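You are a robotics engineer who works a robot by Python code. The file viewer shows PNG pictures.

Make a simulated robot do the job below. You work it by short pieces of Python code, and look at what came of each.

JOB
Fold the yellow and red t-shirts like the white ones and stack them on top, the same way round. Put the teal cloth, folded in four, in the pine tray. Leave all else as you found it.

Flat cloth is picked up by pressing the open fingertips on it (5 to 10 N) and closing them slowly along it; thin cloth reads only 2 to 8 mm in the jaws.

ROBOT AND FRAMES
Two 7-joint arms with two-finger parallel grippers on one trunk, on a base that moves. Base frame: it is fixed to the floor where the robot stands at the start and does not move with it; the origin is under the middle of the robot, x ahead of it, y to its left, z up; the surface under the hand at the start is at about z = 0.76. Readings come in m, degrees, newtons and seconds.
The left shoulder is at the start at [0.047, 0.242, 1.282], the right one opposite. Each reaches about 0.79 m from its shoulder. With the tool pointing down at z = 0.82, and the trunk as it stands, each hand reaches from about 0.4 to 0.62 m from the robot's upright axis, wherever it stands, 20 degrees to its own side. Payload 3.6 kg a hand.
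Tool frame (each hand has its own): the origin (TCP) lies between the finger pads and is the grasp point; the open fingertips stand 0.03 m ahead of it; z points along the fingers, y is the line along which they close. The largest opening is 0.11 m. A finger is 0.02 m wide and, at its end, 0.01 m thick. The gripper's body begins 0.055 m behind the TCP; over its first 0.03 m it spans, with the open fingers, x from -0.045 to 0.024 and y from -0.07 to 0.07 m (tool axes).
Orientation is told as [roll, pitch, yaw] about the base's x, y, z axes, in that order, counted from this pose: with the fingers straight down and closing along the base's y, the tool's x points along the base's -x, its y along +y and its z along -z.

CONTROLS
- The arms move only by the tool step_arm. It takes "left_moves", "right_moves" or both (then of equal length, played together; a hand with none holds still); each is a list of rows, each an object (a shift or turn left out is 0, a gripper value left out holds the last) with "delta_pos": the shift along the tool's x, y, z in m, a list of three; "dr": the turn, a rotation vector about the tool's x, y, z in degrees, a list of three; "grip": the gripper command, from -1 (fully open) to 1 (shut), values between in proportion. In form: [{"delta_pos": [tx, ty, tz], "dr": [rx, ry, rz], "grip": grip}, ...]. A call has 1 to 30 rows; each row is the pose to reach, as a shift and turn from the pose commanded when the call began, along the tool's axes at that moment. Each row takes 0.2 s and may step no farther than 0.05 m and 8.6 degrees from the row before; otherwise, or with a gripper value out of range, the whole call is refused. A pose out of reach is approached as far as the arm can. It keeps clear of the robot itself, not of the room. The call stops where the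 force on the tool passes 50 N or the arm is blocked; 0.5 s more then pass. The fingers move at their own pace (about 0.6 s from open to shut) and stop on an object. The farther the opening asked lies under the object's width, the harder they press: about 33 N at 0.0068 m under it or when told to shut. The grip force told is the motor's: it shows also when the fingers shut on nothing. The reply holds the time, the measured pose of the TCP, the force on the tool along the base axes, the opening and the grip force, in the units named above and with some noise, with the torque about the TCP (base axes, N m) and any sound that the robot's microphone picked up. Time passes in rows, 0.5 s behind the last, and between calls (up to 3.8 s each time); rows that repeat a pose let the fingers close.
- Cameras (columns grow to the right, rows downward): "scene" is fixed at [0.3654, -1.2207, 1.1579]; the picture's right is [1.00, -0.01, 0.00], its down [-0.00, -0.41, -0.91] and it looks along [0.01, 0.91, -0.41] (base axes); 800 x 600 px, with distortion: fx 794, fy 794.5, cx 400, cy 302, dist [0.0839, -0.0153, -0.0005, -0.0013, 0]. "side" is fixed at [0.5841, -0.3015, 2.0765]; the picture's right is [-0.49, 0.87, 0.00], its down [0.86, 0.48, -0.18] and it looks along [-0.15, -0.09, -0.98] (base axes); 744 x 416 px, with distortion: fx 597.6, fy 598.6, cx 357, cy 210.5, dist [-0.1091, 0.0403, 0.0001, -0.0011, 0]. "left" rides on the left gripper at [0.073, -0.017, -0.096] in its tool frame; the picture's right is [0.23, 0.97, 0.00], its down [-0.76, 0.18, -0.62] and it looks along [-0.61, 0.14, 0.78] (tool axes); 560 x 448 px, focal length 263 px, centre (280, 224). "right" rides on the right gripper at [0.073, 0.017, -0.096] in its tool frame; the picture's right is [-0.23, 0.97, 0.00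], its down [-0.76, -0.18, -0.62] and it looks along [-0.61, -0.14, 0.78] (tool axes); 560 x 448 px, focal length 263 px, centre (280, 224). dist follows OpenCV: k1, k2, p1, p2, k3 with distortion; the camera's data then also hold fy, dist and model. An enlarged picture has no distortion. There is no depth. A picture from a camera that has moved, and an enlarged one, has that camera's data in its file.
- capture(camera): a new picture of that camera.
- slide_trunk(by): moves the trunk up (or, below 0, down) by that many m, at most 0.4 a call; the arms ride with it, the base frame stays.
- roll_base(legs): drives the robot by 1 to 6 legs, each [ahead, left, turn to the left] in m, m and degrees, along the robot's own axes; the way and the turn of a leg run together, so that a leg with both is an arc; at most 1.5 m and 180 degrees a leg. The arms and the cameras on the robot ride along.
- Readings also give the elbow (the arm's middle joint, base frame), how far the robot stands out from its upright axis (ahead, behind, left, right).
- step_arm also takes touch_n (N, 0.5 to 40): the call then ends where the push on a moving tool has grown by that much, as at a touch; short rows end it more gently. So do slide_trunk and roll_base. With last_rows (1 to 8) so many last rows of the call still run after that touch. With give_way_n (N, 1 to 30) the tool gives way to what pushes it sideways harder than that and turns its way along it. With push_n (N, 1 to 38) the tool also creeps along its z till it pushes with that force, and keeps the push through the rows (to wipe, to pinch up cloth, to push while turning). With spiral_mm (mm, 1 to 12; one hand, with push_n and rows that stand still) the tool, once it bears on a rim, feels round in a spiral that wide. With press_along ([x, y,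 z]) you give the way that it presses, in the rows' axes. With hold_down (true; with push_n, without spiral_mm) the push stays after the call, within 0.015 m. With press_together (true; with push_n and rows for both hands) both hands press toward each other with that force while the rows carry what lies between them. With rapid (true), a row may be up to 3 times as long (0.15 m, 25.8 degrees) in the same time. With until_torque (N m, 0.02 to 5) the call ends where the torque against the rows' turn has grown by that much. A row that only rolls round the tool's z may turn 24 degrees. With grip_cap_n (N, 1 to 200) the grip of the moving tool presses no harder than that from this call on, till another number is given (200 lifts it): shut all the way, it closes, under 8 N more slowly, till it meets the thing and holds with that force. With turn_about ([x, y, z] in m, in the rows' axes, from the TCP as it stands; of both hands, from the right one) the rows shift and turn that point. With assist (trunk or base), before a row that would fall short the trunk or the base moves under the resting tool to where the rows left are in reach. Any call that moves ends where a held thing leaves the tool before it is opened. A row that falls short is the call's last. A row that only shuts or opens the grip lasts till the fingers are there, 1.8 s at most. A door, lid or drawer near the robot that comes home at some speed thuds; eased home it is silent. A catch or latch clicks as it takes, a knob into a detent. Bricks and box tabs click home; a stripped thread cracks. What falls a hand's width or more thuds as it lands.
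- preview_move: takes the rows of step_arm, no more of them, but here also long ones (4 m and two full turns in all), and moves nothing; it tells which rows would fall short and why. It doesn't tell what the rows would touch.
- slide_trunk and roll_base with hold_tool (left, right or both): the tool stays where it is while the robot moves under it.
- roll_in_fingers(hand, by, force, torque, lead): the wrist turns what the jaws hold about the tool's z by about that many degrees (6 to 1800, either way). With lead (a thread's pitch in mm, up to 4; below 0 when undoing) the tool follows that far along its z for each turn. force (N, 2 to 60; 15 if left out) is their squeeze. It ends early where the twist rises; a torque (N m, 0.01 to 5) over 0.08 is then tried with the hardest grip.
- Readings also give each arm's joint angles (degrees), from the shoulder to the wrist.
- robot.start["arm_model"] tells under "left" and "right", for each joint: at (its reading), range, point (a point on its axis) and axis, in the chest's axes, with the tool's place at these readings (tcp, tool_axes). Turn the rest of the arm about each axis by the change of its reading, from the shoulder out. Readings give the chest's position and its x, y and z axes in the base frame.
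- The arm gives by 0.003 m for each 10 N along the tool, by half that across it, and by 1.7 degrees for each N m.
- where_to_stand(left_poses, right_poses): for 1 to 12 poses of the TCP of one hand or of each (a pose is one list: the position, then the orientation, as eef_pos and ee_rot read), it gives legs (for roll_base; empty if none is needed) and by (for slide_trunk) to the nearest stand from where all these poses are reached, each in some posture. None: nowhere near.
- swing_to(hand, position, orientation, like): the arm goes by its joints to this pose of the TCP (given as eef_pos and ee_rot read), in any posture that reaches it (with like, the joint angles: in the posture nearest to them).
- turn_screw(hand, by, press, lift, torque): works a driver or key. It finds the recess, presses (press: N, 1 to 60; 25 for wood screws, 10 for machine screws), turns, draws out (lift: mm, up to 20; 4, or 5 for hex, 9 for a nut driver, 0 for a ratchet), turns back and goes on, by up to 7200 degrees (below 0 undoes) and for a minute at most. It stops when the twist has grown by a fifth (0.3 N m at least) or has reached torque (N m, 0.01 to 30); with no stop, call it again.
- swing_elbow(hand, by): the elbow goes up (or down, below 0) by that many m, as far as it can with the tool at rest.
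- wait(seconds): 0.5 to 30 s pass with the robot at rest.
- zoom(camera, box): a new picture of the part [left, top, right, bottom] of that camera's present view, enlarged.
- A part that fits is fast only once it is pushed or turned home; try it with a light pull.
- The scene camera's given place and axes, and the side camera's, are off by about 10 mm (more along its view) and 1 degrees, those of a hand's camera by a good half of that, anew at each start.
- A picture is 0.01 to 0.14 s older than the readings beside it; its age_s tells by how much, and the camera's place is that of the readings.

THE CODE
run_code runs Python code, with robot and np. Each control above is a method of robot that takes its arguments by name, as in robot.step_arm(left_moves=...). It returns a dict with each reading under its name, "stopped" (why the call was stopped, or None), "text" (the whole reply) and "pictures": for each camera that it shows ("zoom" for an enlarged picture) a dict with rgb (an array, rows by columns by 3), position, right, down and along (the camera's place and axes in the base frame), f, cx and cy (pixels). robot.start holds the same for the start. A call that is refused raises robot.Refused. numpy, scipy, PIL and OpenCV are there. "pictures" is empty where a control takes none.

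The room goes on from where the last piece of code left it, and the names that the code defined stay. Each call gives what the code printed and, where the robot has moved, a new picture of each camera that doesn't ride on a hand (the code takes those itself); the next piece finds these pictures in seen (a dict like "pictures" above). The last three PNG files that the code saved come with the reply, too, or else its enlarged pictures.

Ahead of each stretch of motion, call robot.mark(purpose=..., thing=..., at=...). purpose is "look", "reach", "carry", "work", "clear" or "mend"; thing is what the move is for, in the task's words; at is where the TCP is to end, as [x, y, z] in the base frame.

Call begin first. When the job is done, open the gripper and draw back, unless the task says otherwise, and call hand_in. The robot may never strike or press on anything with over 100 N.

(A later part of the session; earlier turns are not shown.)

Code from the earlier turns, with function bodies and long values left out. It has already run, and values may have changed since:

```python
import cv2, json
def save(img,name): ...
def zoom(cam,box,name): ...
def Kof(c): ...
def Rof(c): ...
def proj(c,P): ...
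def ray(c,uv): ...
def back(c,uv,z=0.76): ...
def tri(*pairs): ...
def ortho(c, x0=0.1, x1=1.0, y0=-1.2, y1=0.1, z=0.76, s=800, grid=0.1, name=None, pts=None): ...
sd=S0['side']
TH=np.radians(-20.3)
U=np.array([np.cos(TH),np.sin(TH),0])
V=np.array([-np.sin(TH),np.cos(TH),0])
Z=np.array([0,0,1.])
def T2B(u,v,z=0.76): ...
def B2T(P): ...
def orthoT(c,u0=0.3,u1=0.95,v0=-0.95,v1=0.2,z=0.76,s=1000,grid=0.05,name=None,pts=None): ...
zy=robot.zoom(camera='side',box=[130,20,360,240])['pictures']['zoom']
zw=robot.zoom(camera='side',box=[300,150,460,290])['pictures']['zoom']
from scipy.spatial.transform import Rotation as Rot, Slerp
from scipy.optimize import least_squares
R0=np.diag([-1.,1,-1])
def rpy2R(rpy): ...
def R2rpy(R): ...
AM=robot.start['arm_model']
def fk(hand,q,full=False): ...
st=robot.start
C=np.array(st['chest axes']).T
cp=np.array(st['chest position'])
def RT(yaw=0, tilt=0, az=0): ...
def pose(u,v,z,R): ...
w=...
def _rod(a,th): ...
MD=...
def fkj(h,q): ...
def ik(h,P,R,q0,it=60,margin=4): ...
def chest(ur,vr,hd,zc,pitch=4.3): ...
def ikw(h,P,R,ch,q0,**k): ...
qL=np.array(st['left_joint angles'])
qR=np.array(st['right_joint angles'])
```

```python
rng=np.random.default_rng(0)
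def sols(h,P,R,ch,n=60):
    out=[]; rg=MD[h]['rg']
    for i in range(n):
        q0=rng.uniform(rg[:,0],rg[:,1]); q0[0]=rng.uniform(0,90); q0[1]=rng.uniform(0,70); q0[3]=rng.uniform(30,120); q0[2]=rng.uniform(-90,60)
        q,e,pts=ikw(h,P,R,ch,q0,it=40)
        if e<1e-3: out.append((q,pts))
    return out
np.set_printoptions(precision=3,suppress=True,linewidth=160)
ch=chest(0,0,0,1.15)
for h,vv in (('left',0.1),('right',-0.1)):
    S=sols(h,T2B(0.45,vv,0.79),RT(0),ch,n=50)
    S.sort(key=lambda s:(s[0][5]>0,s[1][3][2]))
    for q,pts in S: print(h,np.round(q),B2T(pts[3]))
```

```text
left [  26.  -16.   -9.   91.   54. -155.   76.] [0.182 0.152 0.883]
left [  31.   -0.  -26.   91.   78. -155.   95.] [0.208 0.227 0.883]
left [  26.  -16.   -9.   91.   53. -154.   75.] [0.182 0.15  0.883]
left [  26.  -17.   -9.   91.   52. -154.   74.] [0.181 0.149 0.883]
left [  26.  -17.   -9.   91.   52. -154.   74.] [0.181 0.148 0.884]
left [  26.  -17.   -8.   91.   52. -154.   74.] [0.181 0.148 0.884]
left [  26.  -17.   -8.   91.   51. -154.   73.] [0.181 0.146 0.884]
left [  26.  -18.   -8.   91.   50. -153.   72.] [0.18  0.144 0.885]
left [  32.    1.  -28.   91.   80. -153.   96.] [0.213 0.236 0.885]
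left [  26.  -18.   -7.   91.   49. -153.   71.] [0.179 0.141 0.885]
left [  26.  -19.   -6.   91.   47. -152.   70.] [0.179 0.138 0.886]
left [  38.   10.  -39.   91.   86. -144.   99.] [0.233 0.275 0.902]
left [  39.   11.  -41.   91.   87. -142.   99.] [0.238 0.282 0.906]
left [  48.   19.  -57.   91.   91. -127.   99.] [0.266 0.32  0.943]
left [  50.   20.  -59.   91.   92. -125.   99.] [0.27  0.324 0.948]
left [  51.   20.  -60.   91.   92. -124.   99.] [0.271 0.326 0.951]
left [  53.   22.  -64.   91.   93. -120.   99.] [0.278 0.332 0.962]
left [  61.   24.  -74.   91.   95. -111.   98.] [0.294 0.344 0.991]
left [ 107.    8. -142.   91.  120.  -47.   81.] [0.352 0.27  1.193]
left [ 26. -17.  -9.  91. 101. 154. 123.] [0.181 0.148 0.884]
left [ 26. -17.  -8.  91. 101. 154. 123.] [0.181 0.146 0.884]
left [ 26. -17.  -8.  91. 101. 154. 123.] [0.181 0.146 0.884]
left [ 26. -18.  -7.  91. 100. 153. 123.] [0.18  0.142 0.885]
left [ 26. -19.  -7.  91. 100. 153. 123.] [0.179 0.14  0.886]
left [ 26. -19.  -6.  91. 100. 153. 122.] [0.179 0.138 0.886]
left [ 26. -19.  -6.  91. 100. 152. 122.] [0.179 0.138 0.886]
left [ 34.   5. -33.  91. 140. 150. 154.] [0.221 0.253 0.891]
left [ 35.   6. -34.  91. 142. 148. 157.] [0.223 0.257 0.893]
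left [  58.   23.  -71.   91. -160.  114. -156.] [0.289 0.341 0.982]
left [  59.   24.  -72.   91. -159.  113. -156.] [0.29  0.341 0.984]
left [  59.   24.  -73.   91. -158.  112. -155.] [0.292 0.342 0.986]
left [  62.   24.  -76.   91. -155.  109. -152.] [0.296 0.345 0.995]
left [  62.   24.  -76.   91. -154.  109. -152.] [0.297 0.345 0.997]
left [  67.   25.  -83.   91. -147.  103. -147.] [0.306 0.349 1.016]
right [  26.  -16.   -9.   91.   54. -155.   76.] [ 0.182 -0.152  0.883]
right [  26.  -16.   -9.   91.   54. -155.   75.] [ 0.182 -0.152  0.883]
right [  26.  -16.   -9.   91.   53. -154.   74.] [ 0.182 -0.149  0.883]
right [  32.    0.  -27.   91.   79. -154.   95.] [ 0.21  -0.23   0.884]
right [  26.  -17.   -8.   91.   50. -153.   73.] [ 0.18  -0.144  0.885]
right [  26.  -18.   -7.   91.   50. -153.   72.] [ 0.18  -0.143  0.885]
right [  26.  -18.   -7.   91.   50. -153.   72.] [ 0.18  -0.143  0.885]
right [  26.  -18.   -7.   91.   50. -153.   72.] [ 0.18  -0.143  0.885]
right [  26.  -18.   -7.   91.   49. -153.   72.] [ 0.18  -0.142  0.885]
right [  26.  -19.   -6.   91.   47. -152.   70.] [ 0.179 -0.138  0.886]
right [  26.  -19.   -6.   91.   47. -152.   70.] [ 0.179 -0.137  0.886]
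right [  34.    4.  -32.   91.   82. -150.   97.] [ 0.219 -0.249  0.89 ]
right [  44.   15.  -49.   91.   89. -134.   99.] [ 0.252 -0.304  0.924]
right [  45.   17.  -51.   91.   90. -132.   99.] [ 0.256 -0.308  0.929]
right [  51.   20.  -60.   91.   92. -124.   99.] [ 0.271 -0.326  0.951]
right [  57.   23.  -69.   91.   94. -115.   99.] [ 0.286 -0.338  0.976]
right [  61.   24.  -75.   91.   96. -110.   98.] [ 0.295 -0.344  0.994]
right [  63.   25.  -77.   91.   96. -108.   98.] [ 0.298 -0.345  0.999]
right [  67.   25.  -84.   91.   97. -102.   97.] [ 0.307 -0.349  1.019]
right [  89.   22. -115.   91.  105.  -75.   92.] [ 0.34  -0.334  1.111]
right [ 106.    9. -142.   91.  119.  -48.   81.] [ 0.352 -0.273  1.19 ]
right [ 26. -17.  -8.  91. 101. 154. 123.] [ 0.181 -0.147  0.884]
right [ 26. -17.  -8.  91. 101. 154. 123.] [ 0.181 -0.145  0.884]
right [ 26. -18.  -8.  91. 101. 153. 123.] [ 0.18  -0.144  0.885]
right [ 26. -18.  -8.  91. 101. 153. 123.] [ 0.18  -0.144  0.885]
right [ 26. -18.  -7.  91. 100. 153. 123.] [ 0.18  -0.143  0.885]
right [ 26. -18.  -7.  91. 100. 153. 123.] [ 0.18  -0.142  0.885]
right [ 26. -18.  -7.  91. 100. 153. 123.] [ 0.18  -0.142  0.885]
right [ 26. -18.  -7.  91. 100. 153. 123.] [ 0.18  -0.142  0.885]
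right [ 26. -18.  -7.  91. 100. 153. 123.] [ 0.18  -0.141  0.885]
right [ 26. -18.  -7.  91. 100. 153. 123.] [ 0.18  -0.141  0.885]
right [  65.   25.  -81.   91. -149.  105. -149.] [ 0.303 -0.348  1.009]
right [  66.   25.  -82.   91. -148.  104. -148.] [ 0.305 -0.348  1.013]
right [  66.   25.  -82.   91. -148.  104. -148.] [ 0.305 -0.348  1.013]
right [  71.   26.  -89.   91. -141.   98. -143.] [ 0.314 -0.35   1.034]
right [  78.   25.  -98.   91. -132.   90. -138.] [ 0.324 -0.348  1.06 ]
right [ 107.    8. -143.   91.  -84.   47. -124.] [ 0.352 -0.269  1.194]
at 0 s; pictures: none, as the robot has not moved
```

```python
def segd(p1,q1,p2,q2):
    d1=q1-p1; d2=q2-p2; r_=p1-p2; a=d1@d1; e=d2@d2; f=d2@r_; c=d1@r_; b=d1@d2
    den=a*e-b*b; s=np.clip((b*f-c*e)/den,0,1) if den>1e-12 else 0.
    t=(b*s+f)/e if e>1e-12 else 0.
    if t<0: t=0; s=np.clip(-c/a,0,1) if a>1e-12 else 0
    elif t>1: t=1; s=np.clip((b-c)/a,0,1) if a>1e-12 else 0
    return np.linalg.norm(p1+d1*s-p2-d2*t)
def caps(h,pts,P,R):
    x,y,z=R.T; sy=-0.017 if h=='left' else 0.017
    cam=P+0.073*x+sy*y-0.105*z
    return [(pts[1],pts[3],0.06),(pts[3],pts[5],0.05),(pts[5],P-0.1*z,0.05),
            (P-0.08*z-0.01*x-0.045*y,P-0.08*z-0.01*x+0.045*y,0.035),(P-0.11*z,cam,0.028),(P-0.05*z,P+0.02*z,0.015)]
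def torso(ch):
    c,Cc=ch; return [(c+Cc@np.array([0,0,-0.22]),c+Cc@np.array([0,0,-0.1]),0.165),(c+Cc@np.array([0,-0.04,0]),c+Cc@np.array([0,0.04,0]),0.17)]
def cl(A,B): return min(segd(a[0],a[1],b[0],b[1])-a[2]-b[2] for a in A for b in B)
QN=np.array([57,23,-69,91,94,-115,99.])
def evalpair(ch,PL,RL,PR,RR,q0L=QN,q0R=QN):
    qa,ea,pa=ikw('left',PL,RL,ch,q0L); qb,eb,pb=ikw('right',PR,RR,ch,q0R)
    A=caps('left',pa,PL,RL); B=caps('right',pb,PR,RR); T=torso(ch)
    return dict(eL=ea,eR=eb,arm=cl(A,B),tL=cl(A[1:],T),tR=cl(B[1:],T),qL=qa,qR=qb,elL=pa[3],elR=pb[3])
def RT2(yaw=0,fwd=0,side=0):
    # fingers leaned forward (+u) by fwd, then toward +v by side (rotation about u)
    R=RT(yaw,fwd,0)
    return Rot.from_rotvec(U*np.radians(side)).as_matrix()@R
print(B2T(RT2(0,20,30)[:,2]))
for ur,vr,hd,zc in [(0.08,-0.595,0,1.15),(0.08,-0.595,0,1.2),(0.12,-0.595,0,1.2),(0.1,-0.5,-10,1.15),(0.1,-0.45,-20,1.15),(0.12,-0.45,-20,1.18),(0.12,-0.4,-30,1.15),(0.14,-0.45,-30,1.15)]:
    ch=chest(ur,vr,hd,zc); print(ur,vr,hd,zc)
    for (vl,vrr,side,zz) in [(-0.39,-0.475,0,0.79),(-0.52,-0.52,15,0.87),(-0.65,-0.565,30,0.80)]:
        e=evalpair(ch,T2B(0.665,vl,zz),RT2(0,20,side),T2B(0.395,vrr,min(zz,0.82)),RT2(0,0,side))
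        print('   ',{k:round(float(v),3) for k,v in e.items() if np.ndim(v)==0},np.round(e['qL']),np.round(e['qR']))
```

```text
[ 0.342  0.47  -0.814]
0.08 -0.595 0 1.15
    {'eL': 0.0, 'eR': 0.0, 'arm': 0.083, 'tL': 0.225, 'tR': 0.074} [ 55.  27. -58.  75.  68. -90.  66.] [  56.   -8.  -83.   85.   92. -120.  129.]
    {'eL': 0.0, 'eR': 0.0, 'arm': 0.064, 'tL': 0.174, 'tR': 0.05} [  71.    7.  -72.   67.   77. -115.   89.] [  51.    8.  -75.  106.   87. -111.  123.]
    {'eL': 0.04, 'eR': 0.0, 'arm': 0.014, 'tL': 0.093, 'tR': 0.044} [ 72. -19. -90.  35.  68. -99.  85.] [ 37.  21. -65. 115.  77. -93. 102.]
0.08 -0.595 0 1.2
    {'eL': 0.0, 'eR': 0.0, 'arm': 0.077, 'tL': 0.218, 'tR': 0.065} [ 52.  24. -59.  68.  63. -81.  61.] [  50.   -9.  -84.   78.   81. -113.  121.]
    {'eL': 0.0, 'eR': 0.0, 'arm': 0.061, 'tL': 0.168, 'tR': 0.057} [  67.    5.  -73.   62.   69. -107.   85.] [  45.    8.  -76.  101.   78. -105.  115.]
    {'eL': 0.051, 'eR': 0.0, 'arm': 0.015, 'tL': 0.088, 'tR': 0.056} [ 67. -19. -90.  32.  61. -91.  82.] [ 32.  21. -65. 108.  70. -85.  93.]
0.12 -0.595 0 1.2
    {'eL': 0.0, 'eR': 0.0, 'arm': 0.091, 'tL': 0.23, 'tR': 0.043} [ 49.  30. -61.  81.  63. -85.  69.] [  48.   -8.  -87.   85.   82. -116.  129.]
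    {'eL': 0.0, 'eR': 0.0, 'arm': 0.077, 'tL': 0.181, 'tR': 0.019} [  65.   10.  -75.   75.   73. -115.   95.] [  43.    8.  -79.  107.   76. -107.  122.]
    {'eL': 0.033, 'eR': 0.0, 'arm': 0.028, 'tL': 0.085, 'tR': 0.018} [  65.  -19.  -90.   36.   63. -100.   89.] [ 29.  23. -68. 115.  66. -86.  98.]
0.1 -0.5 -10 1.15
    {'eL': 0.0, 'eR': 0.0, 'arm': 0.094, 'tL': 0.232, 'tR': 0.029} [ 53.  33. -62.  89.  69. -97.  88.] [  55.   -0.  -85.   99.   94. -123.  127.]
    {'eL': 0.0, 'eR': 0.0, 'arm': 0.088, 'tL': 0.176, 'tR': 0.024} [  72.    8.  -75.   71.   84. -124.  107.] [  50.   15.  -75.  115.   90. -113.  115.]
    {'eL': 0.049, 'eR': 0.0, 'arm': 0.04, 'tL': 0.093, 'tR': 0.047} [  73.  -19.  -90.   34.   73. -103.   94.] [ 36.  29. -63. 118.  85. -94.  89.]
0.1 -0.45 -20 1.15
    {'eL': 0.0, 'eR': 0.0, 'arm': 0.094, 'tL': 0.24, 'tR': 0.025} [ 51.  40. -63.  96.  70. -99. 100.] [  54.   -0.  -85.   99.   94. -124.  117.]
    {'eL': 0.0, 'eR': 0.0, 'arm': 0.088, 'tL': 0.193, 'tR': 0.036} [  72.   14.  -75.   75.   89. -128.  118.] [  50.   14.  -74.  111.   94. -113.  104.]
    {'eL': 0.043, 'eR': 0.0, 'arm': 0.042, 'tL': 0.093, 'tR': 0.071} [  74.  -19.  -90.   24.   77. -103.   95.] [ 40.  26. -62. 112.  93. -97.  78.]
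0.12 -0.45 -20 1.18
    {'eL': 0.0, 'eR': 0.0, 'arm': 0.094, 'tL': 0.237, 'tR': 0.013} [ 47.  40. -64.  97.  65. -96. 101.] [  50.    1.  -87.  100.   87. -121.  116.]
    {'eL': 0.0, 'eR': 0.0, 'arm': 0.088, 'tL': 0.192, 'tR': 0.02} [  68.   14.  -76.   78.   86. -127.  120.] [  45.   16.  -75.  113.   88. -111.  101.]
    {'eL': 0.042, 'eR': 0.0, 'arm': 0.05, 'tL': 0.092, 'tR': 0.061} [  70.  -19.  -90.   26.   74. -102.   98.] [ 35.  27. -63. 112.  88. -93.  75.]
0.12 -0.4 -30 1.15
    {'eL': 0.0, 'eR': 0.0, 'arm': 0.094, 'tL': 0.237, 'tR': 0.013} [  48.   48.  -64.  106.   72. -102.  114.] [  54.    0.  -86.  101.   94. -125.  109.]
    {'eL': 0.0, 'eR': 0.0, 'arm': 0.088, 'tL': 0.208, 'tR': 0.04} [  72.   21.  -77.   83.   97. -134.  132.] [  51.   14.  -74.  110.   97. -115.   94.]
    {'eL': 0.033, 'eR': 0.0, 'arm': 0.048, 'tL': 0.093, 'tR': 0.088} [  74.  -19.  -90.   16.   81. -106.   98.] [  42.   23.  -63.  107.  100. -101.   69.]
0.14 -0.45 -30 1.15
    {'eL': 0.0, 'eR': 0.0, 'arm': 0.094, 'tL': 0.229, 'tR': -0.014} [ 43.  58. -63. 115.  70. -99. 115.] [  52.   -6.  -90.  100.   94. -126.  117.]
    {'eL': 0.0, 'eR': 0.0, 'arm': 0.088, 'tL': 0.21, 'tR': -0.001} [  71.   31.  -79.   97.  102. -136.  140.] [  50.    8.  -78.  112.   94. -116.  102.]
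    {'eL': 0.0, 'eR': 0.0, 'arm': 0.059, 'tL': 0.112, 'tR': 0.04} [  71.  -13.  -83.   27.   81. -120.  109.] [  40.   20.  -66.  112.   94. -101.   77.]
at 0 s; pictures: none, as the robot has not moved
```

```python
ST=dict(robot.start); LOG=[]; PICS=[]
def upd(res):
    for k,v in res.items():
        if k not in('pictures',): ST[k]=v
    LOG.append({k:v for k,v in res.items() if k!='pictures'})
    return res
def cur(h): return np.array(ST[h+'_eef_pos'],float), rpy2R(ST[h+'_ee_rot'])
def tip(h):
    P,R=cur(h); return B2T(P+0.03*R[:,2])
def basepose():
    x,y,hd=ST['robot x, y, heading']; t=B2T(np.array([x,y,0.])); return t[0],t[1],hd-np.degrees(TH)
def curchest(): return np.array(ST['chest position'],float), Rot.from_matrix(np.array(ST['chest axes']).T).as_matrix()
def show(hs=('left','right')):
    print('t',ST['clock'],'stopped',ST['stopped'],'base',np.round(basepose(),3),'chest z',ST['chest position'][2])
    for h in hs:
        print(' ',h,'tip',np.round(tip(h),4),'rot',ST[h+'_ee_rot'],'F',ST[h+'_force'],'w',ST[h+'_width'],'gf',ST[h+'_grasp_force'],'q',np.round(ST[h+'_joint angles']))
def leg_to(u,v,hd):
    x,y,h0=ST['robot x, y, heading']; tgt=T2B(u,v)[:2]-[x,y]
    w=np.radians((hd+np.degrees(TH)-h0+180)%360-180); a=np.radians(h0)
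    d=np.array([[np.cos(a),np.sin(a)],[-np.sin(a),np.cos(a)]])@tgt
    if abs(w)>1e-4:
        Vm=np.array([[np.sin(w),-(1-np.cos(w))],[1-np.cos(w),np.sin(w)]])/w; d=np.linalg.solve(Vm,d)
    return [float(d[0]),float(d[1]),float(np.degrees(w))]
def mark(p,thing,u,v,z): robot.mark(purpose=p,thing=thing,at=[float(x) for x in T2B(u,v,z)])
def cap(c):
    p=robot.capture(camera=c)['pictures'][c]; p['cam']=c; p['clock']=ST['clock']
    if c in('left','right'): p['tcp']=cur(c); p['w']=ST[c+'_width']
    PICS.append(p); return p
for c in ('left','right','scene','side'): cap(c)
mark('reach','yellow t-shirt',0.66,-0.39,0.79)
lg=leg_to(0.10,-0.595,0); print(lg)
res=upd(robot.roll_base(legs=[lg])); print(res['text']); show()
```

```text
[-0.00952269256370241, -0.6080188055978906, -20.19999999999999]
clock: 4.5
left_eef_pos: [0.2067, -0.7383, 1.0018]
left_ee_rot: [0.1, -0.4, -19.9]
left_force: [0.1, 0.0, 0.0]
left_ft_torque: [0.01, 0.01, 0.0]
left_width: 0.11
left_grasp_force: 0.0
left_joint angles: [59.9, 7.2, -72.3, 105.5, 112.5, -140.4, 141.5]
left_elbow: [0.2628, -0.4659, 1.1131]
right_eef_pos: [0.0906, -1.1073, 1.0176]
right_ee_rot: [-0.3, -0.3, -20.0]
right_force: [-0.2, 0.1, 0.1]
right_ft_torque: [-0.01, -0.03, 0.01]
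right_width: 0.11
right_grasp_force: 0.1
right_joint angles: [14.1, 48.9, 2.5, 116.7, 162.0, 163.6, 126.9]
right_elbow: [-0.1722, -1.087, 1.086]
trunk travel left (down, up): [-0.397, 0.366]
robot x, y, heading: [-0.1144, -0.5986, -19.8]
stands out: [0.42, 0.27, 0.32, 0.55]
chest position: [-0.0886, -0.6088, 1.2833]
chest axes: [[0.9383, -0.3376, -0.075], [0.3385, 0.941, -0.0002], [0.0707, -0.0252, 0.9972]]
t 4.5 stopped None base [ 0.1   -0.601  0.5  ] chest z 1.2833
  left tip [ 0.45  -0.621  0.972] rot [0.1, -0.4, -19.9] F [0.1, 0.0, 0.0] w 0.11 gf 0.0 q [  60.    7.  -72.  106.  112. -140.  142.]
  right tip [ 0.469 -1.007  0.988] rot [-0.3, -0.3, -20.0] F [-0.2, 0.1, 0.1] w 0.11 gf 0.1 q [ 14.  49.   2. 117. 162. 164. 127.]
at 5 s; pictures: scene, side
```

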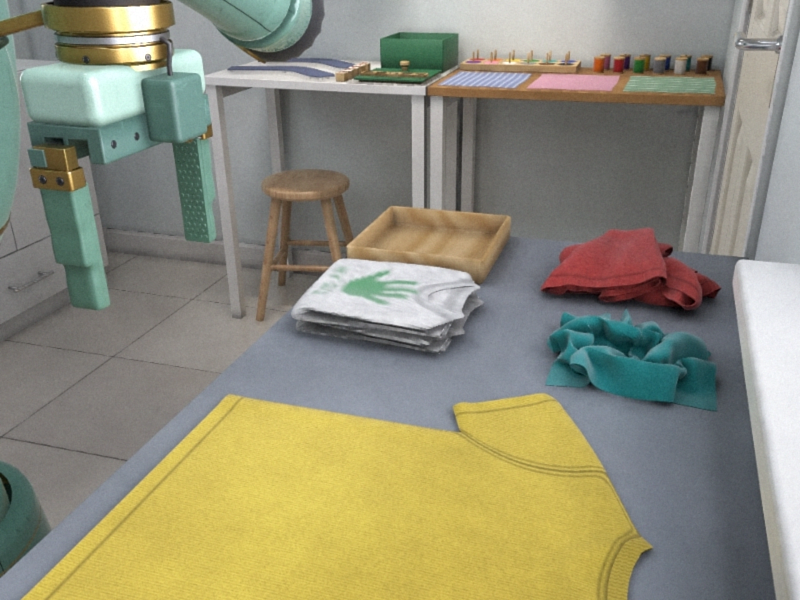

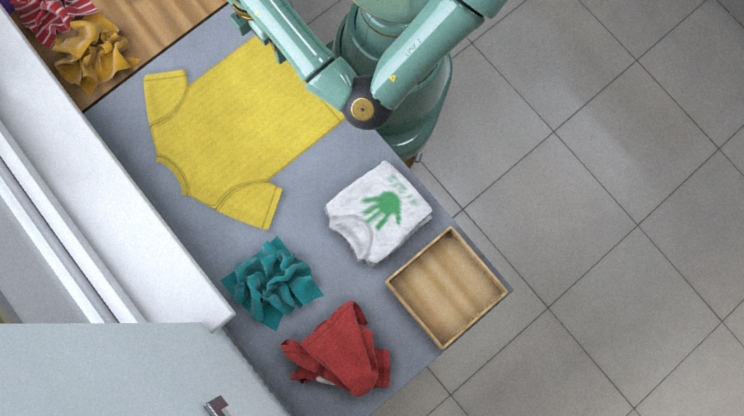

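```python
L1=cap('left'); R1=cap('right'); sd1=cap('side'); sc1=cap('scene')
save(np.hstack([L1['rgb'],R1['rgb']]),'a.png')
orthoT(L1,0.3,0.85,-0.9,-0.2,s=1400,name='o1.png')
zw=robot.zoom(camera='side',box=[300,140,460,290])['pictures']['zoom']
orthoT(zw,0.3,0.65,-0.4,-0.05,z=0.8,s=2000,name='o3.png');
```

```text
at 5 s; pictures: a.png, o1.png, o3.png
```

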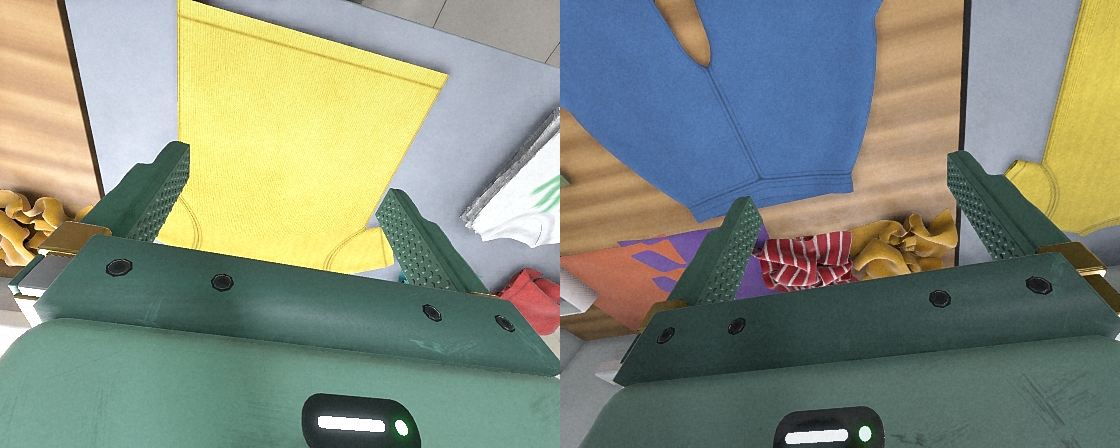

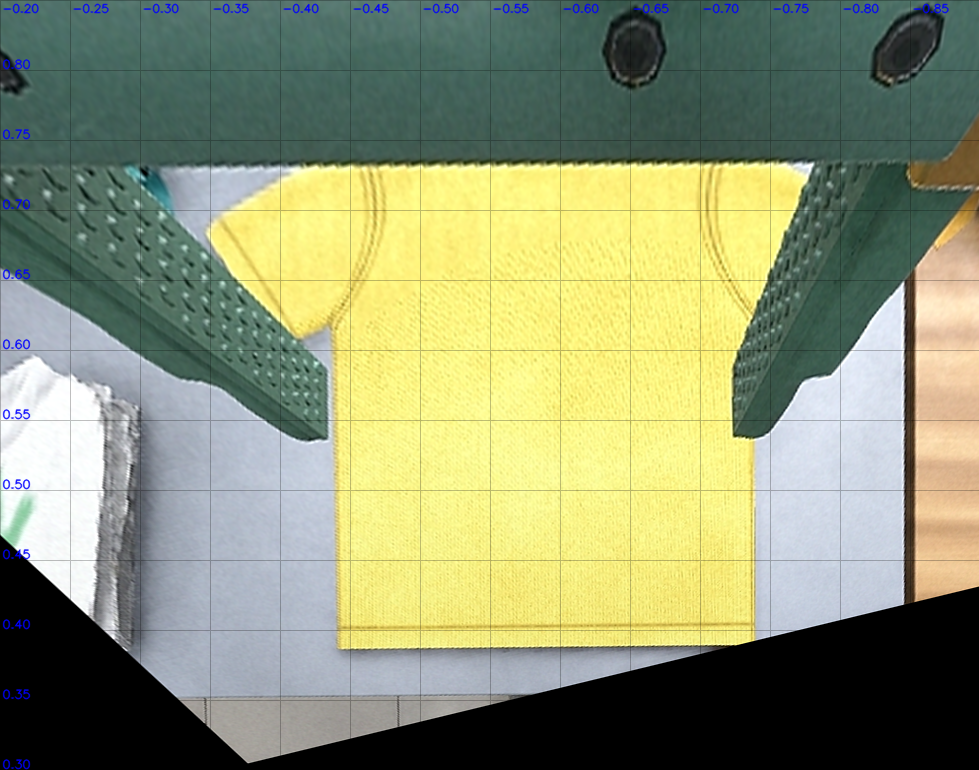

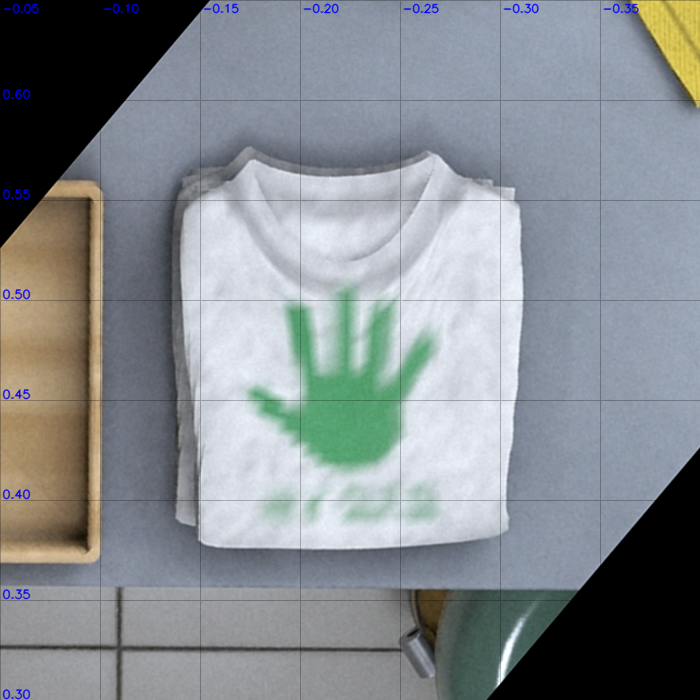

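```python
def crops(items,half=14,k=6,cols=8,name='a.png'):
    tiles=[]
    for lab,c,uv in items:
        img=c['rgb']; M=np.array([[k,0,half*k-uv[0]*k],[0,k,half*k-uv[1]*k]],float)
        t=cv2.warpAffine(np.ascontiguousarray(img),M,(2*half*k,2*half*k),flags=cv2.INTER_CUBIC)
        cv2.drawMarker(t,(half*k,half*k),(255,0,0),cv2.MARKER_CROSS,10,1)
        cv2.putText(t,lab,(2,12),0,0.42,(0,0,255),1,cv2.LINE_AA); cv2.rectangle(t,(0,0),(2*half*k-1,2*half*k-1),(0,0,0),1)
        tiles.append(t)
    while len(tiles)%cols: tiles.append(np.zeros_like(tiles[0]))
    save(np.vstack([np.hstack(tiles[i:i+cols]) for i in range(0,len(tiles),cols)]),name)
L0,R0p,sc0,sd0=PICS[:4]
OBS=[('hemL',sd0,(345,118)),('hemL',sc0,(228,395)),('hemL',L1,(448,74)),
('hemR',sd0,(267,27)),('hemR',L1,(179,-1)),
('pitL',sd0,(270,181)),('pitL',sc0,(459,432)),('pitL',R0p,(149,177)),('pitL',L1,(367,229)),('pitL',),
('slvL',sd0,(269,229)),('slvL',sc0,(547,394)),('slvL',R0p,(209,216)),('slvL',L1,(393,263)),
('slvLl',sd0,(283,189)),('slvLl',sc0,(453,404)),('slvLl',R0p,(171,169)),('slvLl',L1,(380,227)),
('colL',sd0,(186,196)),('colL',sc0,(653,547)),('colL',R0p,(113,249)),
('colR',sd0,(156,160)),('colR',R0p,(51,246)),
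('pitR',sd0,(187,84)),('pitR',R1,(481,166)),
('slvRl',sd0,(185,70)),('slvRl',R1,(456,160)),
('tealNR',sd0,(276,236)),('tealNR',sc0,(546,385)),('tealNR',R0p,(224,213)),
('tealNL',sd0,(323,294)),('tealNL',R0p,(322,223)),('tealNL',L0,(15,195)),
('tealFR',sd0,(220,280)),('tealFR',sc0,(717,410)),
]
OBS=[o for o in OBS if len(o)==3 and o[2][1]>0]
def refine(c,uv,w=3):
    g=cv2.cvtColor(np.ascontiguousarray(c['rgb']),cv2.COLOR_RGB2LAB).astype(np.float32)
    ch=cv2.GaussianBlur(g[...,2]-g[...,1]*1.0,(0,0),0.7)
    p=np.array([[uv]],np.float32); cv2.cornerSubPix(ch,p,(w,w),(-1,-1),(3,30,0.01)); return p[0,0]
OBS2=[(n,c,refine(c,uv)) for n,c,uv in OBS]
crops([(f"{i} {n} {c['cam']}",c,uv) for i,(n,c,uv) in enumerate(OBS2)],half=12,k=6)
# fingertips
it=[]
for c in (L1,R1):
    P,R=c['tcp']
    for sy in (-1,1):
        for sx in (1,-1):
            it.append((f"{c['cam']} y{sy} x{sx}",c,proj(c,P+R@np.array([0.01*sx,0.055*sy,0.03]))[0]))
for c,(P,R),nm in ((sc1,L1['tcp'],'L'),(sc0,R0p['tcp'],'R'),(sd0,L0['tcp'],'L'),(sd0,R0p['tcp'],'R')):
    for sy in (-1,1):
        it.append((f"{c['cam']} {nm} y{sy}",c,proj(c,P+R@np.array([0,0.06*sy,0.03]))[0]))
crops(it,half=35,k=4,cols=4,name='b.png')
```

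```text
at 5 s; pictures: a.png, b.png
```

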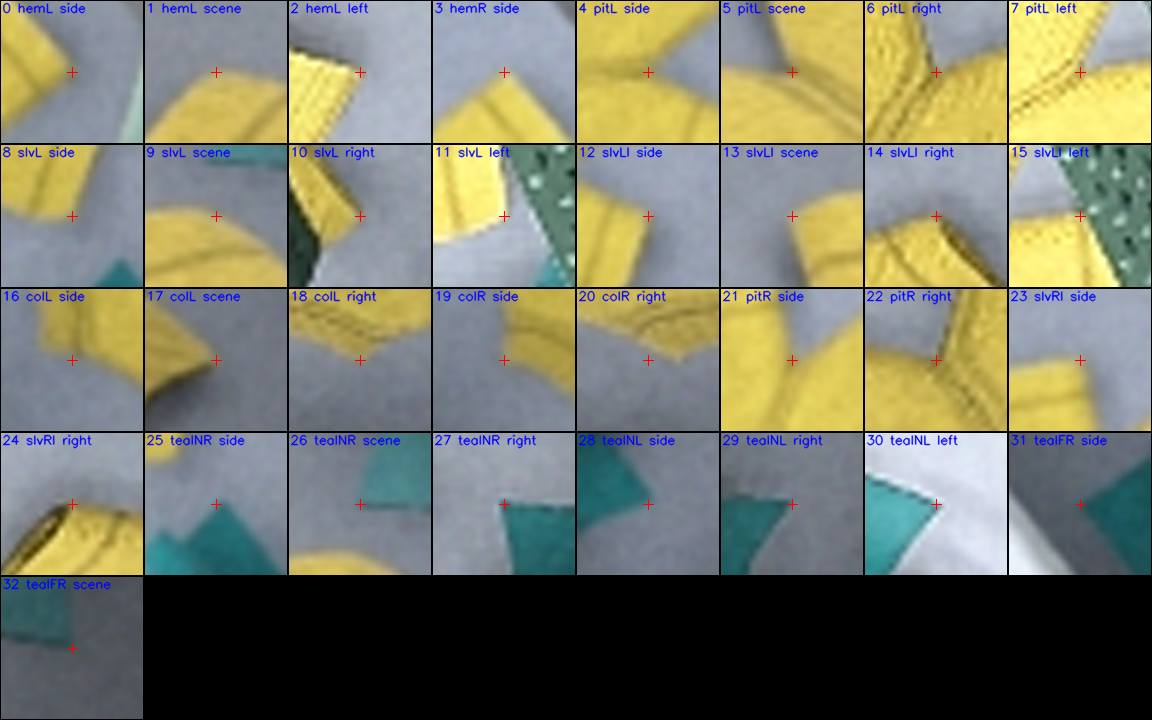

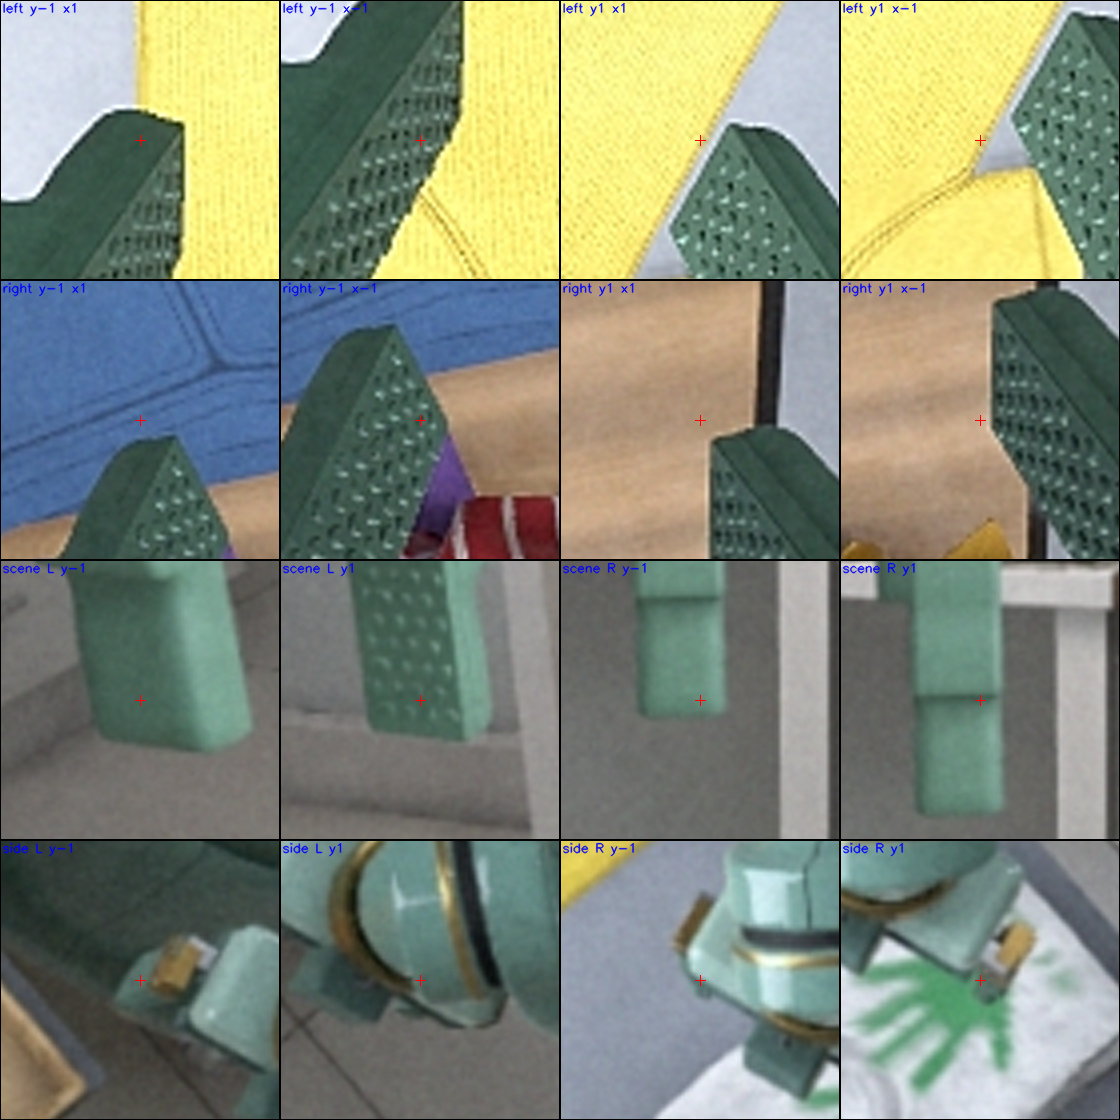

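```python
O=[(n,c,np.array(uv,float)) for i,(n,c,uv) in enumerate(OBS2) if i not in (15,16,9,3)]
FT=[] # (camera picture, tcp pose, tool point, pixel, posture id)
def addft(c,tcp,pt,off,pid): P,R=tcp; FT.append((c,tcp,np.array(pt),proj(c,P+R@np.array(pt))[0]+np.array(off),pid))
for c,offs in ((L1,[(11,-4),(10.2,-5.5),(7.5,-4.2),(8,-5)]),(R1,[(9,3.8),(6.8,2),(2.8,5),(2.8,3)])):
    for (sy,sx),o in zip([(-1,1),(-1,-1),(1,1),(1,-1)],offs): addft(c,c['tcp'],[0.01*sx,0.055*sy,0.03],o,None)
addft(sc1,L1['tcp'],[0,-0.06,0.03],(8.7,9.2),0); addft(sc1,L1['tcp'],[0,0.06,0.03],(2.2,6.8),0); addft(sc0,R0p['tcp'],[0,-0.06,0.03],(-4.5,3.2),1)
CAMS=['scene','side','left','right']; CORR={k:np.zeros(6) for k in CAMS}
def fix(c,cam=None,corr=None):
    d=(corr or CORR)[cam or c['cam']]; Rm=Rof(c); o=dict(c)
    o['position']=np.asarray(c['position'])+Rm.T@d[:3]
    Rn=Rot.from_rotvec(d[3:]).as_matrix()@Rm
    o['right'],o['down'],o['along']=Rn
    return o
def BA(O,FT,npost=2):
    names=sorted(set(n for n,_,_ in O))
    X0=np.array([np.mean([back(c,uv,0.763) for m,c,uv in O if m==n],0) for n in names])
    def unpack(x): return {k:x[6*i:6*i+6] for i,k in enumerate(CAMS)},x[24:24+3*npost].reshape(-1,3),x[24+3*npost],x[25+3*npost],x[26+3*npost:].reshape(-1,3)
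    def f(x):
        cr,po,zt,dw,X=unpack(x); r_=[]
        for k in CAMS:
            sp,sr=(0.008,np.radians(0.8)) if k in('scene','side') else (0.004,np.radians(0.5))
            r_+=list(cr[k][:3]/sp)+list(cr[k][3:]/sr)
        r_+=list(po.ravel()/0.003)+[(zt-0.762)/0.005,dw/0.002]
        for n,c,uv in O:
            Xp=X[names.index(n)]; dist=np.linalg.norm(Xp-c['position'])
            s=np.hypot(0.7,(0.0025 if c['cam'] in('left','right') else 0.001)*c['f']/dist)
            r_+=list((proj(fix(c,corr=cr),Xp)[0]-uv)/s)
        for n,Xp in zip(names,X): r_.append((Xp[2]-zt-(0 if n.startswith('teal') else 0.003))/0.002)
        for c,(P,R),pt,uv,pid in FT:
            W=P+R@(pt+np.array([0,np.sign(pt[1])*dw,0]))+(po[pid] if pid is not None else 0)
            r_+=list((proj(fix(c,corr=cr),W)[0]-uv)/1.0)
        return np.array(r_)
    x0=np.r_[np.zeros(24+3*npost),0.762,0,X0.ravel()]
    s=least_squares(f,x0,x_scale=0.01,loss='soft_l1'); cr,po,zt,dw,X=unpack(s.x)
    print('cost',s.cost,'zt',zt,'dw',dw,po)
    for k in CAMS: print(k,cr[k][:3],np.degrees(cr[k][3:]))
    for n,Xp in zip(names,X): print(n,B2T(Xp))
    return cr
CORR.update(BA(O,FT))
orthoT(fix(L1),0.3,0.85,-0.9,-0.2,z=0.764,s=1400,name='o1.png');
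orthoT(fix(sd0),0.3,0.85,-0.9,-0.2,z=0.764,s=1400,name='o2.png');
```

```text
cost 9.651947121989835 zt 0.762754367782772 dw 0.00032743985682768455 [[ 0.001  0.    -0.001]
 [ 0.001 -0.    -0.001]]
scene [-0.004 -0.004 -0.013] [ 0.296 -0.547 -0.913]
side [ 0.002  0.001 -0.002] [-0.036  0.21   1.148]
left [-0.005  0.003 -0.002] [-0.128  0.075  0.113]
right [-0.004 -0.001 -0.005] [-0.062 -0.182 -0.087]
colL [ 0.787 -0.541  0.765]
colR [ 0.787 -0.644  0.766]
hemL [ 0.387 -0.448  0.765]
pitL [ 0.618 -0.442  0.765]
pitR [ 0.621 -0.749  0.765]
slvL [ 0.681 -0.356  0.766]
slvLl [ 0.601 -0.407  0.767]
slvRl [ 0.606 -0.783  0.766]
tealFR [ 0.834 -0.332  0.763]
tealNL [ 0.679 -0.164  0.762]
tealNR [ 0.677 -0.332  0.763]
at 5 s; pictures: o1.png, o2.png
```

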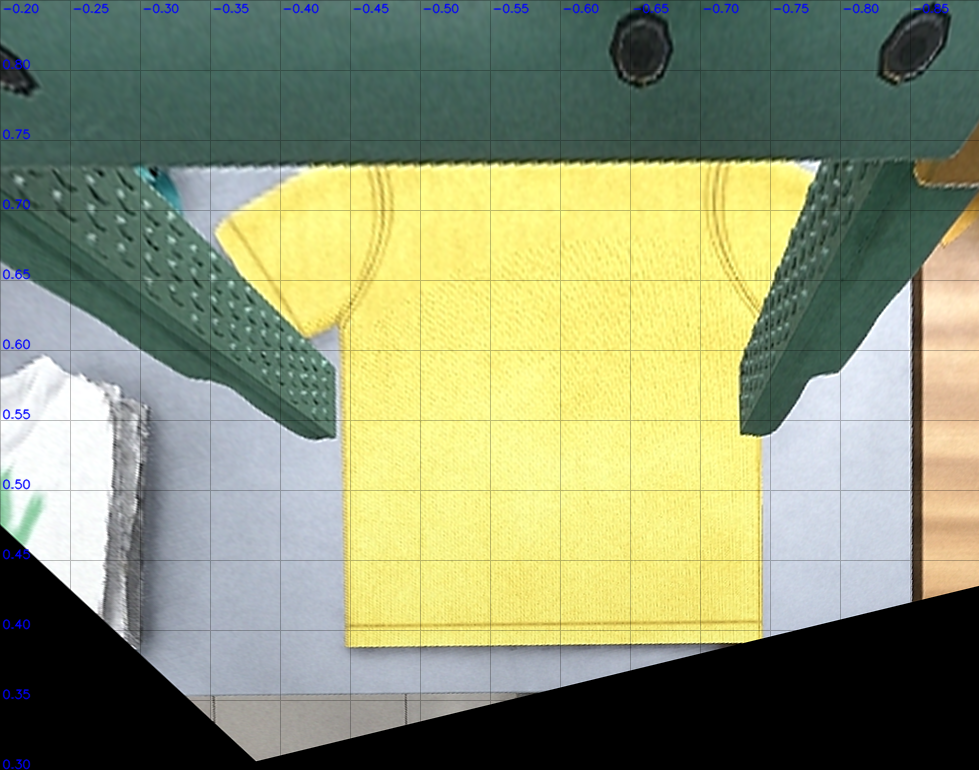

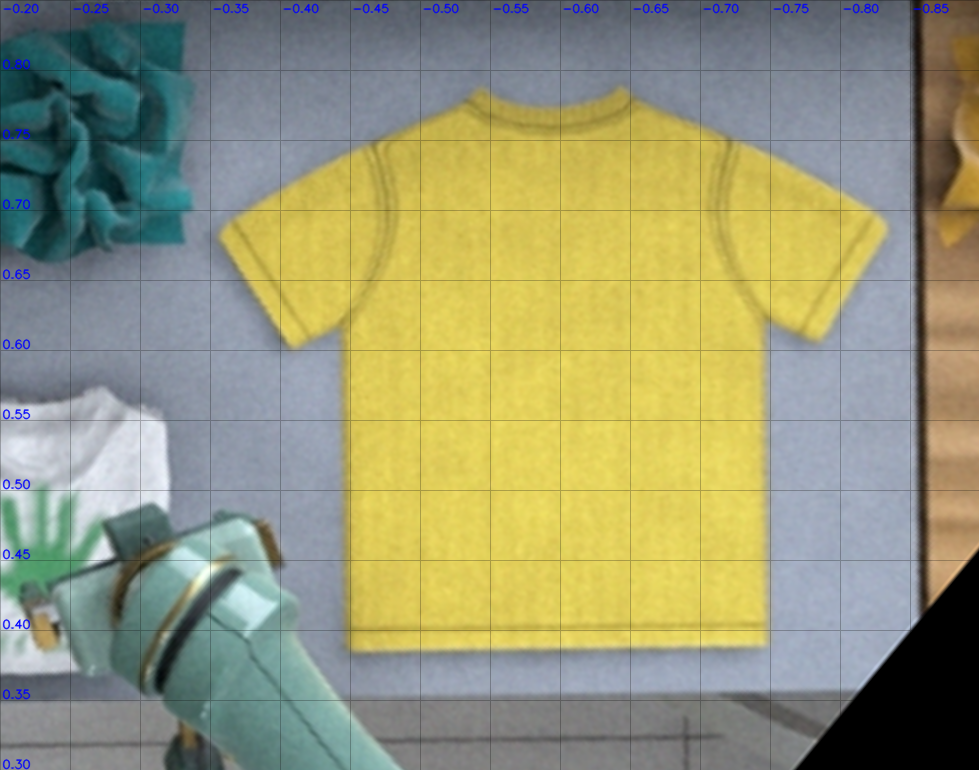

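```python
from scipy.interpolate import CubicSpline, PchipInterpolator
ZT=0.761
GW={'left':0.11,'right':0.11}
def W(u,v,z,R=None,w=None):
    # waypoint by fingertip place (table frame)
    R=RT() if R is None else R
    return (T2B(u,v,z)-0.03*R[:,2],R,w)
def w2g(w): return float(np.clip(1-2*w/0.11,-1,1))
def rowof(P0,R0_,P,R,w):
    d={'delta_pos':[float(x) for x in R0_.T@(P-P0)],'dr':[float(x) for x in np.degrees(Rot.from_matrix(R0_.T@R).as_rotvec())]}
    if w is not None: d['grip']=w2g(w)
    return d
def sample(paths,step=0.03,dang=6.0,n=None,ease=True,start=None):
    hs=list(paths); K=len(paths[hs[0]]); full={}
    for h in hs:
        assert len(paths[h])==K
        P0,R0_=start[h][:2] if start else cur(h); wl=GW[h]; f=[(P0,R0_,wl)]
        for P,R,w in paths[h]:
            wl=wl if w is None else w; f.append((P,R,wl))
        full[h]=f
    seg=[]
    for i in range(K):
        seg.append(max(0.3,max(max(np.linalg.norm(full[h][i+1][0]-full[h][i][0])/step,np.degrees(Rot.from_matrix(full[h][i][1].T@full[h][i+1][1]).magnitude())/dang) for h in hs)))
    s=np.r_[0,np.cumsum(seg)]
    if n is None: n=int(np.ceil(s[-1]*(1.2 if ease else 1.0)))+(1 if ease else 0)
    t=np.arange(1,n+1)/n
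    if ease:
        a=0.2; vm=1/(1-a)
        t=np.where(t<a,vm*t*t/(2*a),np.where(t>1-a,1-vm*(1-t)**2/(2*a),vm*(t-a/2)))
    ss=np.clip(t*s[-1],0,s[-1]); out={}
    for h in hs:
        f=full[h]; tips=np.array([B2T(p+0.03*R[:,2]) for p,R,w in f])
        tp=PchipInterpolator(s,tips)(ss); Rs=Slerp(s,Rot.from_matrix([x[1] for x in f]))(ss).as_matrix(); ws=np.interp(ss,s,[x[2] for x in f])
        out[h]=[(T2B(*tp[i])-0.03*Rs[i][:,2],Rs[i],ws[i]) for i in range(n)]
    return out
def torows(S,start=None):
    kw={}
    for h,seq in S.items():
        P0,R0_=start[h][:2] if start else cur(h); rows=[]; last=GW[h]
        for i,(P,R,w) in enumerate(seq):
            ww=None
            if w is not None and (abs(w-last)>=0.004 or (i==len(seq)-1 and abs(w-last)>=0.003)): ww=w; last=w
            rows.append(rowof(P0,R0_,P,R,ww))
        kw[h+'_moves']=rows
    return kw
def play(S,**opt):
    n=len(next(iter(S.values()))); res=None; k=int(np.ceil(n/30)); b=np.linspace(0,n,k+1).round().astype(int)
    for i in range(k):
        part={h:S[h][b[i]:b[i+1]] for h in S}; kw=torows(part)
        res=upd(robot.step_arm(**kw,**opt))
        for h in S:
            g=[x['grip'] for x in kw[h+'_moves'] if 'grip' in x]
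            if g: GW[h]=(1-g[-1])*0.055
        if res['stopped']: print('STOPPED',res['stopped']); break
    return res
def prev(S):
    n=len(next(iter(S.values()))); idx=np.unique(np.linspace(0,n-1,min(n,30)).round().astype(int))
    return robot.preview_move(**torows({h:[S[h][i] for i in idx] for h in S}))['text']
def mv(left=None,right=None,step=0.03,dang=6.0,n=None,ease=True,**opt):
    paths={h:p for h,p in (('left',left),('right',right)) if p is not None}
    return play(sample(paths,step,dang,n,ease),**opt)
def check(S,ch=None,q0=None,every=1,verbose=True):
    ch=ch or curchest(); q={h:np.array((q0 or {}).get(h,ST[h+'_joint angles']),float) for h in('left','right')}
    n=len(next(iter(S.values()))); worst=dict(e=0,arm=9,tor=9,sill=9)
    for i in list(range(0,n,every))+[n-1]:
        cs={}; es={}
        for h in('left','right'):
            P,R=S[h][i][:2] if h in S else cur(h)
            q[h],es[h],pts=ikw(h,P,R,ch,q[h]); cs[h]=caps(h,pts,P,R)
        a=cl(cs['left'],cs['right']); t=min(cl(cs[h][1:],torso(ch)) for h in cs)
        sl=cl(cs['left']+cs['right'],[(T2B(0.855,-0.27,0.865),T2B(0.855,-1.5,0.865),0.02)])
        worst=dict(e=max(worst['e'],*es.values()),arm=min(worst['arm'],a),tor=min(worst['tor'],t),sill=min(worst['sill'],sl))
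        if verbose: print(i,'eL %.3f eR %.3f arm %.3f tor %.3f sill %.3f'%(es['left'],es['right'],a,t,sl),np.round(q['left']),np.round(q['right']))
    return {k:round(float(v),3) for k,v in worst.items()}
ch=chest(0.1,-0.601,0.5,1.173)
Sx={'left':[W(0.683,-0.39,ZT,RT2(0,5,0)),W(0.683,-0.45,ZT+0.07,RT2(0,10,5)),W(0.683,-0.52,ZT+0.09,RT2(0,15,10)),W(0.683,-0.61,ZT+0.02,RT2(0,20,15)),W(0.683,-0.66,ZT+0.02,RT2(0,25,10))],
    'right':[W(0.402,-0.47,ZT,RT2()),W(0.402,-0.495,ZT+0.025,RT2(0,0,10)),W(0.402,-0.515,ZT+0.03,RT2(0,0,20)),W(0.402,-0.54,ZT+0.015,RT2(0,0,30)),W(0.402,-0.59,ZT+0.015,RT2(0,0,30))]}
print(check(Sx,ch,{'left':QN,'right':QN}))
```

```text
0 eL 0.000 eR 0.000 arm 0.079 tor 0.063 sill 0.115 [ 61.  20. -59.  56.  82. -98.  58.] [  53.  -10.  -85.   82.   87. -117.  128.]
1 eL 0.000 eR 0.000 arm 0.102 tor 0.052 sill 0.140 [  65.   16.  -62.   68.   83. -111.   78.] [  51.    1.  -80.   99.   85. -112.  126.]
2 eL 0.000 eR 0.000 arm 0.094 tor 0.038 sill 0.140 [  68.    7.  -67.   66.   79. -115.   87.] [  46.   11.  -76.  108.   78. -102.  117.]
3 eL 0.000 eR 0.000 arm 0.043 tor 0.035 sill 0.145 [ 67. -15. -75.  36.  60. -95.  80.] [ 38.  21. -71. 113.  71. -87. 103.]
4 eL 0.001 eR 0.000 arm 0.050 tor 0.039 sill 0.155 [ 70. -19. -89.  33.  67. -83.  84.] [ 37.  30. -69. 118.  74. -85.  99.]
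4 eL 0.001 eR 0.000 arm 0.050 tor 0.039 sill 0.155 [ 71. -19. -90.  33.  67. -83.  84.] [ 37.  30. -69. 118.  74. -85.  99.]
{'e': 0.001, 'arm': 0.043, 'tor': 0.035, 'sill': 0.115}
at 5 s; pictures: none, as the robot has not moved
```

```python
def swing(h,wp,like=None):
    P,R,_=wp; kw={} if like is None else {'like':[float(x) for x in like]}
    return upd(robot.swing_to(hand=h,position=[float(x) for x in P],orientation=[float(x) for x in R2rpy(R)],**kw))
mark('reach','yellow t-shirt',0.683,-0.39,0.79)
mv(left=[W(0.683,-0.39,0.95,RT2(0,5,0),0.036)],step=0.04)
show()
mark('reach','yellow t-shirt',0.402,-0.47,0.79)
res=swing('right',W(0.402,-0.475,0.95,RT2()),like=[50,-3,-82,88,87,-117,127]); show()
res=upd(robot.slide_trunk(by=-0.11)); print(res['text']); show()
L2=cap('left'); R2=cap('right')
save(np.hstack([L2['rgb'],R2['rgb']]),'a.png')
a=orthoT(fix(L2),0.55,0.8,-0.55,-0.28,z=0.764,s=2000); b=orthoT(fix(R2),0.3,0.55,-0.62,-0.35,z=0.764,s=2000)
save(np.hstack([a[:499,:539],b[:499,:539]]),'b.png')
```

```text
t 7.2 stopped None base [ 0.1   -0.601  0.5  ] chest z 1.2832
  left tip [ 0.683 -0.39   0.95 ] rot [-0.1, -4.9, -20.3] F [0.3, 0.3, 0.2] w 0.038 gf 0.0 q [  59.   19.  -43.   68.   85. -122.   70.]
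  right tip [ 0.469 -1.007  0.987] rot [-0.3, -0.3, -20.0] F [0.0, 0.2, 0.3] w 0.11 gf 0.0 q [ 14.  49.   2. 117. 162. 164. 127.]
t 13.1 stopped None base [ 0.1   -0.601  0.5  ] chest z 1.2831
  left tip [ 0.683 -0.39   0.95 ] rot [-0.1, -5.0, -20.3] F [0.2, 0.2, -0.1] w 0.038 gf 0.0 q [  59.   19.  -43.   68.   85. -122.   70.]
  right tip [ 0.402 -0.474  0.95 ] rot [0.3, -0.1, -20.3] F [0.1, 0.1, 0.0] w 0.11 gf 0.0 q [  63.   -9.  -83.   92.  104. -126.  142.]
clock: 15.1
left_eef_pos: [0.5027, -0.6017, 0.871]
left_ee_rot: [0.0, -5.0, -20.2]
left_force: [-0.1, -0.1, 0.3]
left_ft_torque: [0.01, 0.0, 0.0]
left_width: 0.038
left_grasp_force: 0.1
left_joint angles: [64.5, 27.1, -52.3, 78.7, 93.4, -120.0, 77.8]
left_elbow: [0.314, -0.368, 1.021]
right_eef_pos: [0.2118, -0.5842, 0.8703]
right_ee_rot: [-0.1, 0.0, -20.2]
right_force: [-0.1, 0.3, 0.3]
right_ft_torque: [-0.05, -0.01, 0.01]
right_width: 0.11
right_grasp_force: 0.2
right_joint angles: [94.7, -13.0, -106.8, 96.4, 110.0, -89.3, 137.6]
right_elbow: [0.1881, -0.862, 1.1391]
trunk travel left (down, up): [-0.287, 0.476]
robot x, y, heading: [-0.1144, -0.5984, -19.8]
stands out: [0.62, 0.27, 0.44, 0.31]
chest position: [-0.0603, -0.619, 1.1735]
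chest axes: [[0.9289, -0.3341, -0.1595], [0.3384, 0.941, 0.0], [0.1501, -0.0539, 0.9872]]
t 15.1 stopped None base [ 0.1   -0.601  0.5  ] chest z 1.1735
  left tip [ 0.683 -0.39   0.841] rot [0.0, -5.0, -20.2] F [-0.1, -0.1, 0.3] w 0.038 gf 0.1 q [  64.   27.  -52.   79.   93. -120.   78.]
  right tip [ 0.401 -0.474  0.84 ] rot [-0.1, 0.0, -20.2] F [-0.1, 0.3, 0.3] w 0.11 gf 0.2 q [  95.  -13. -107.   96.  110.  -89.  138.]
at 15 s; pictures: scene, side, a.png, b.png
```

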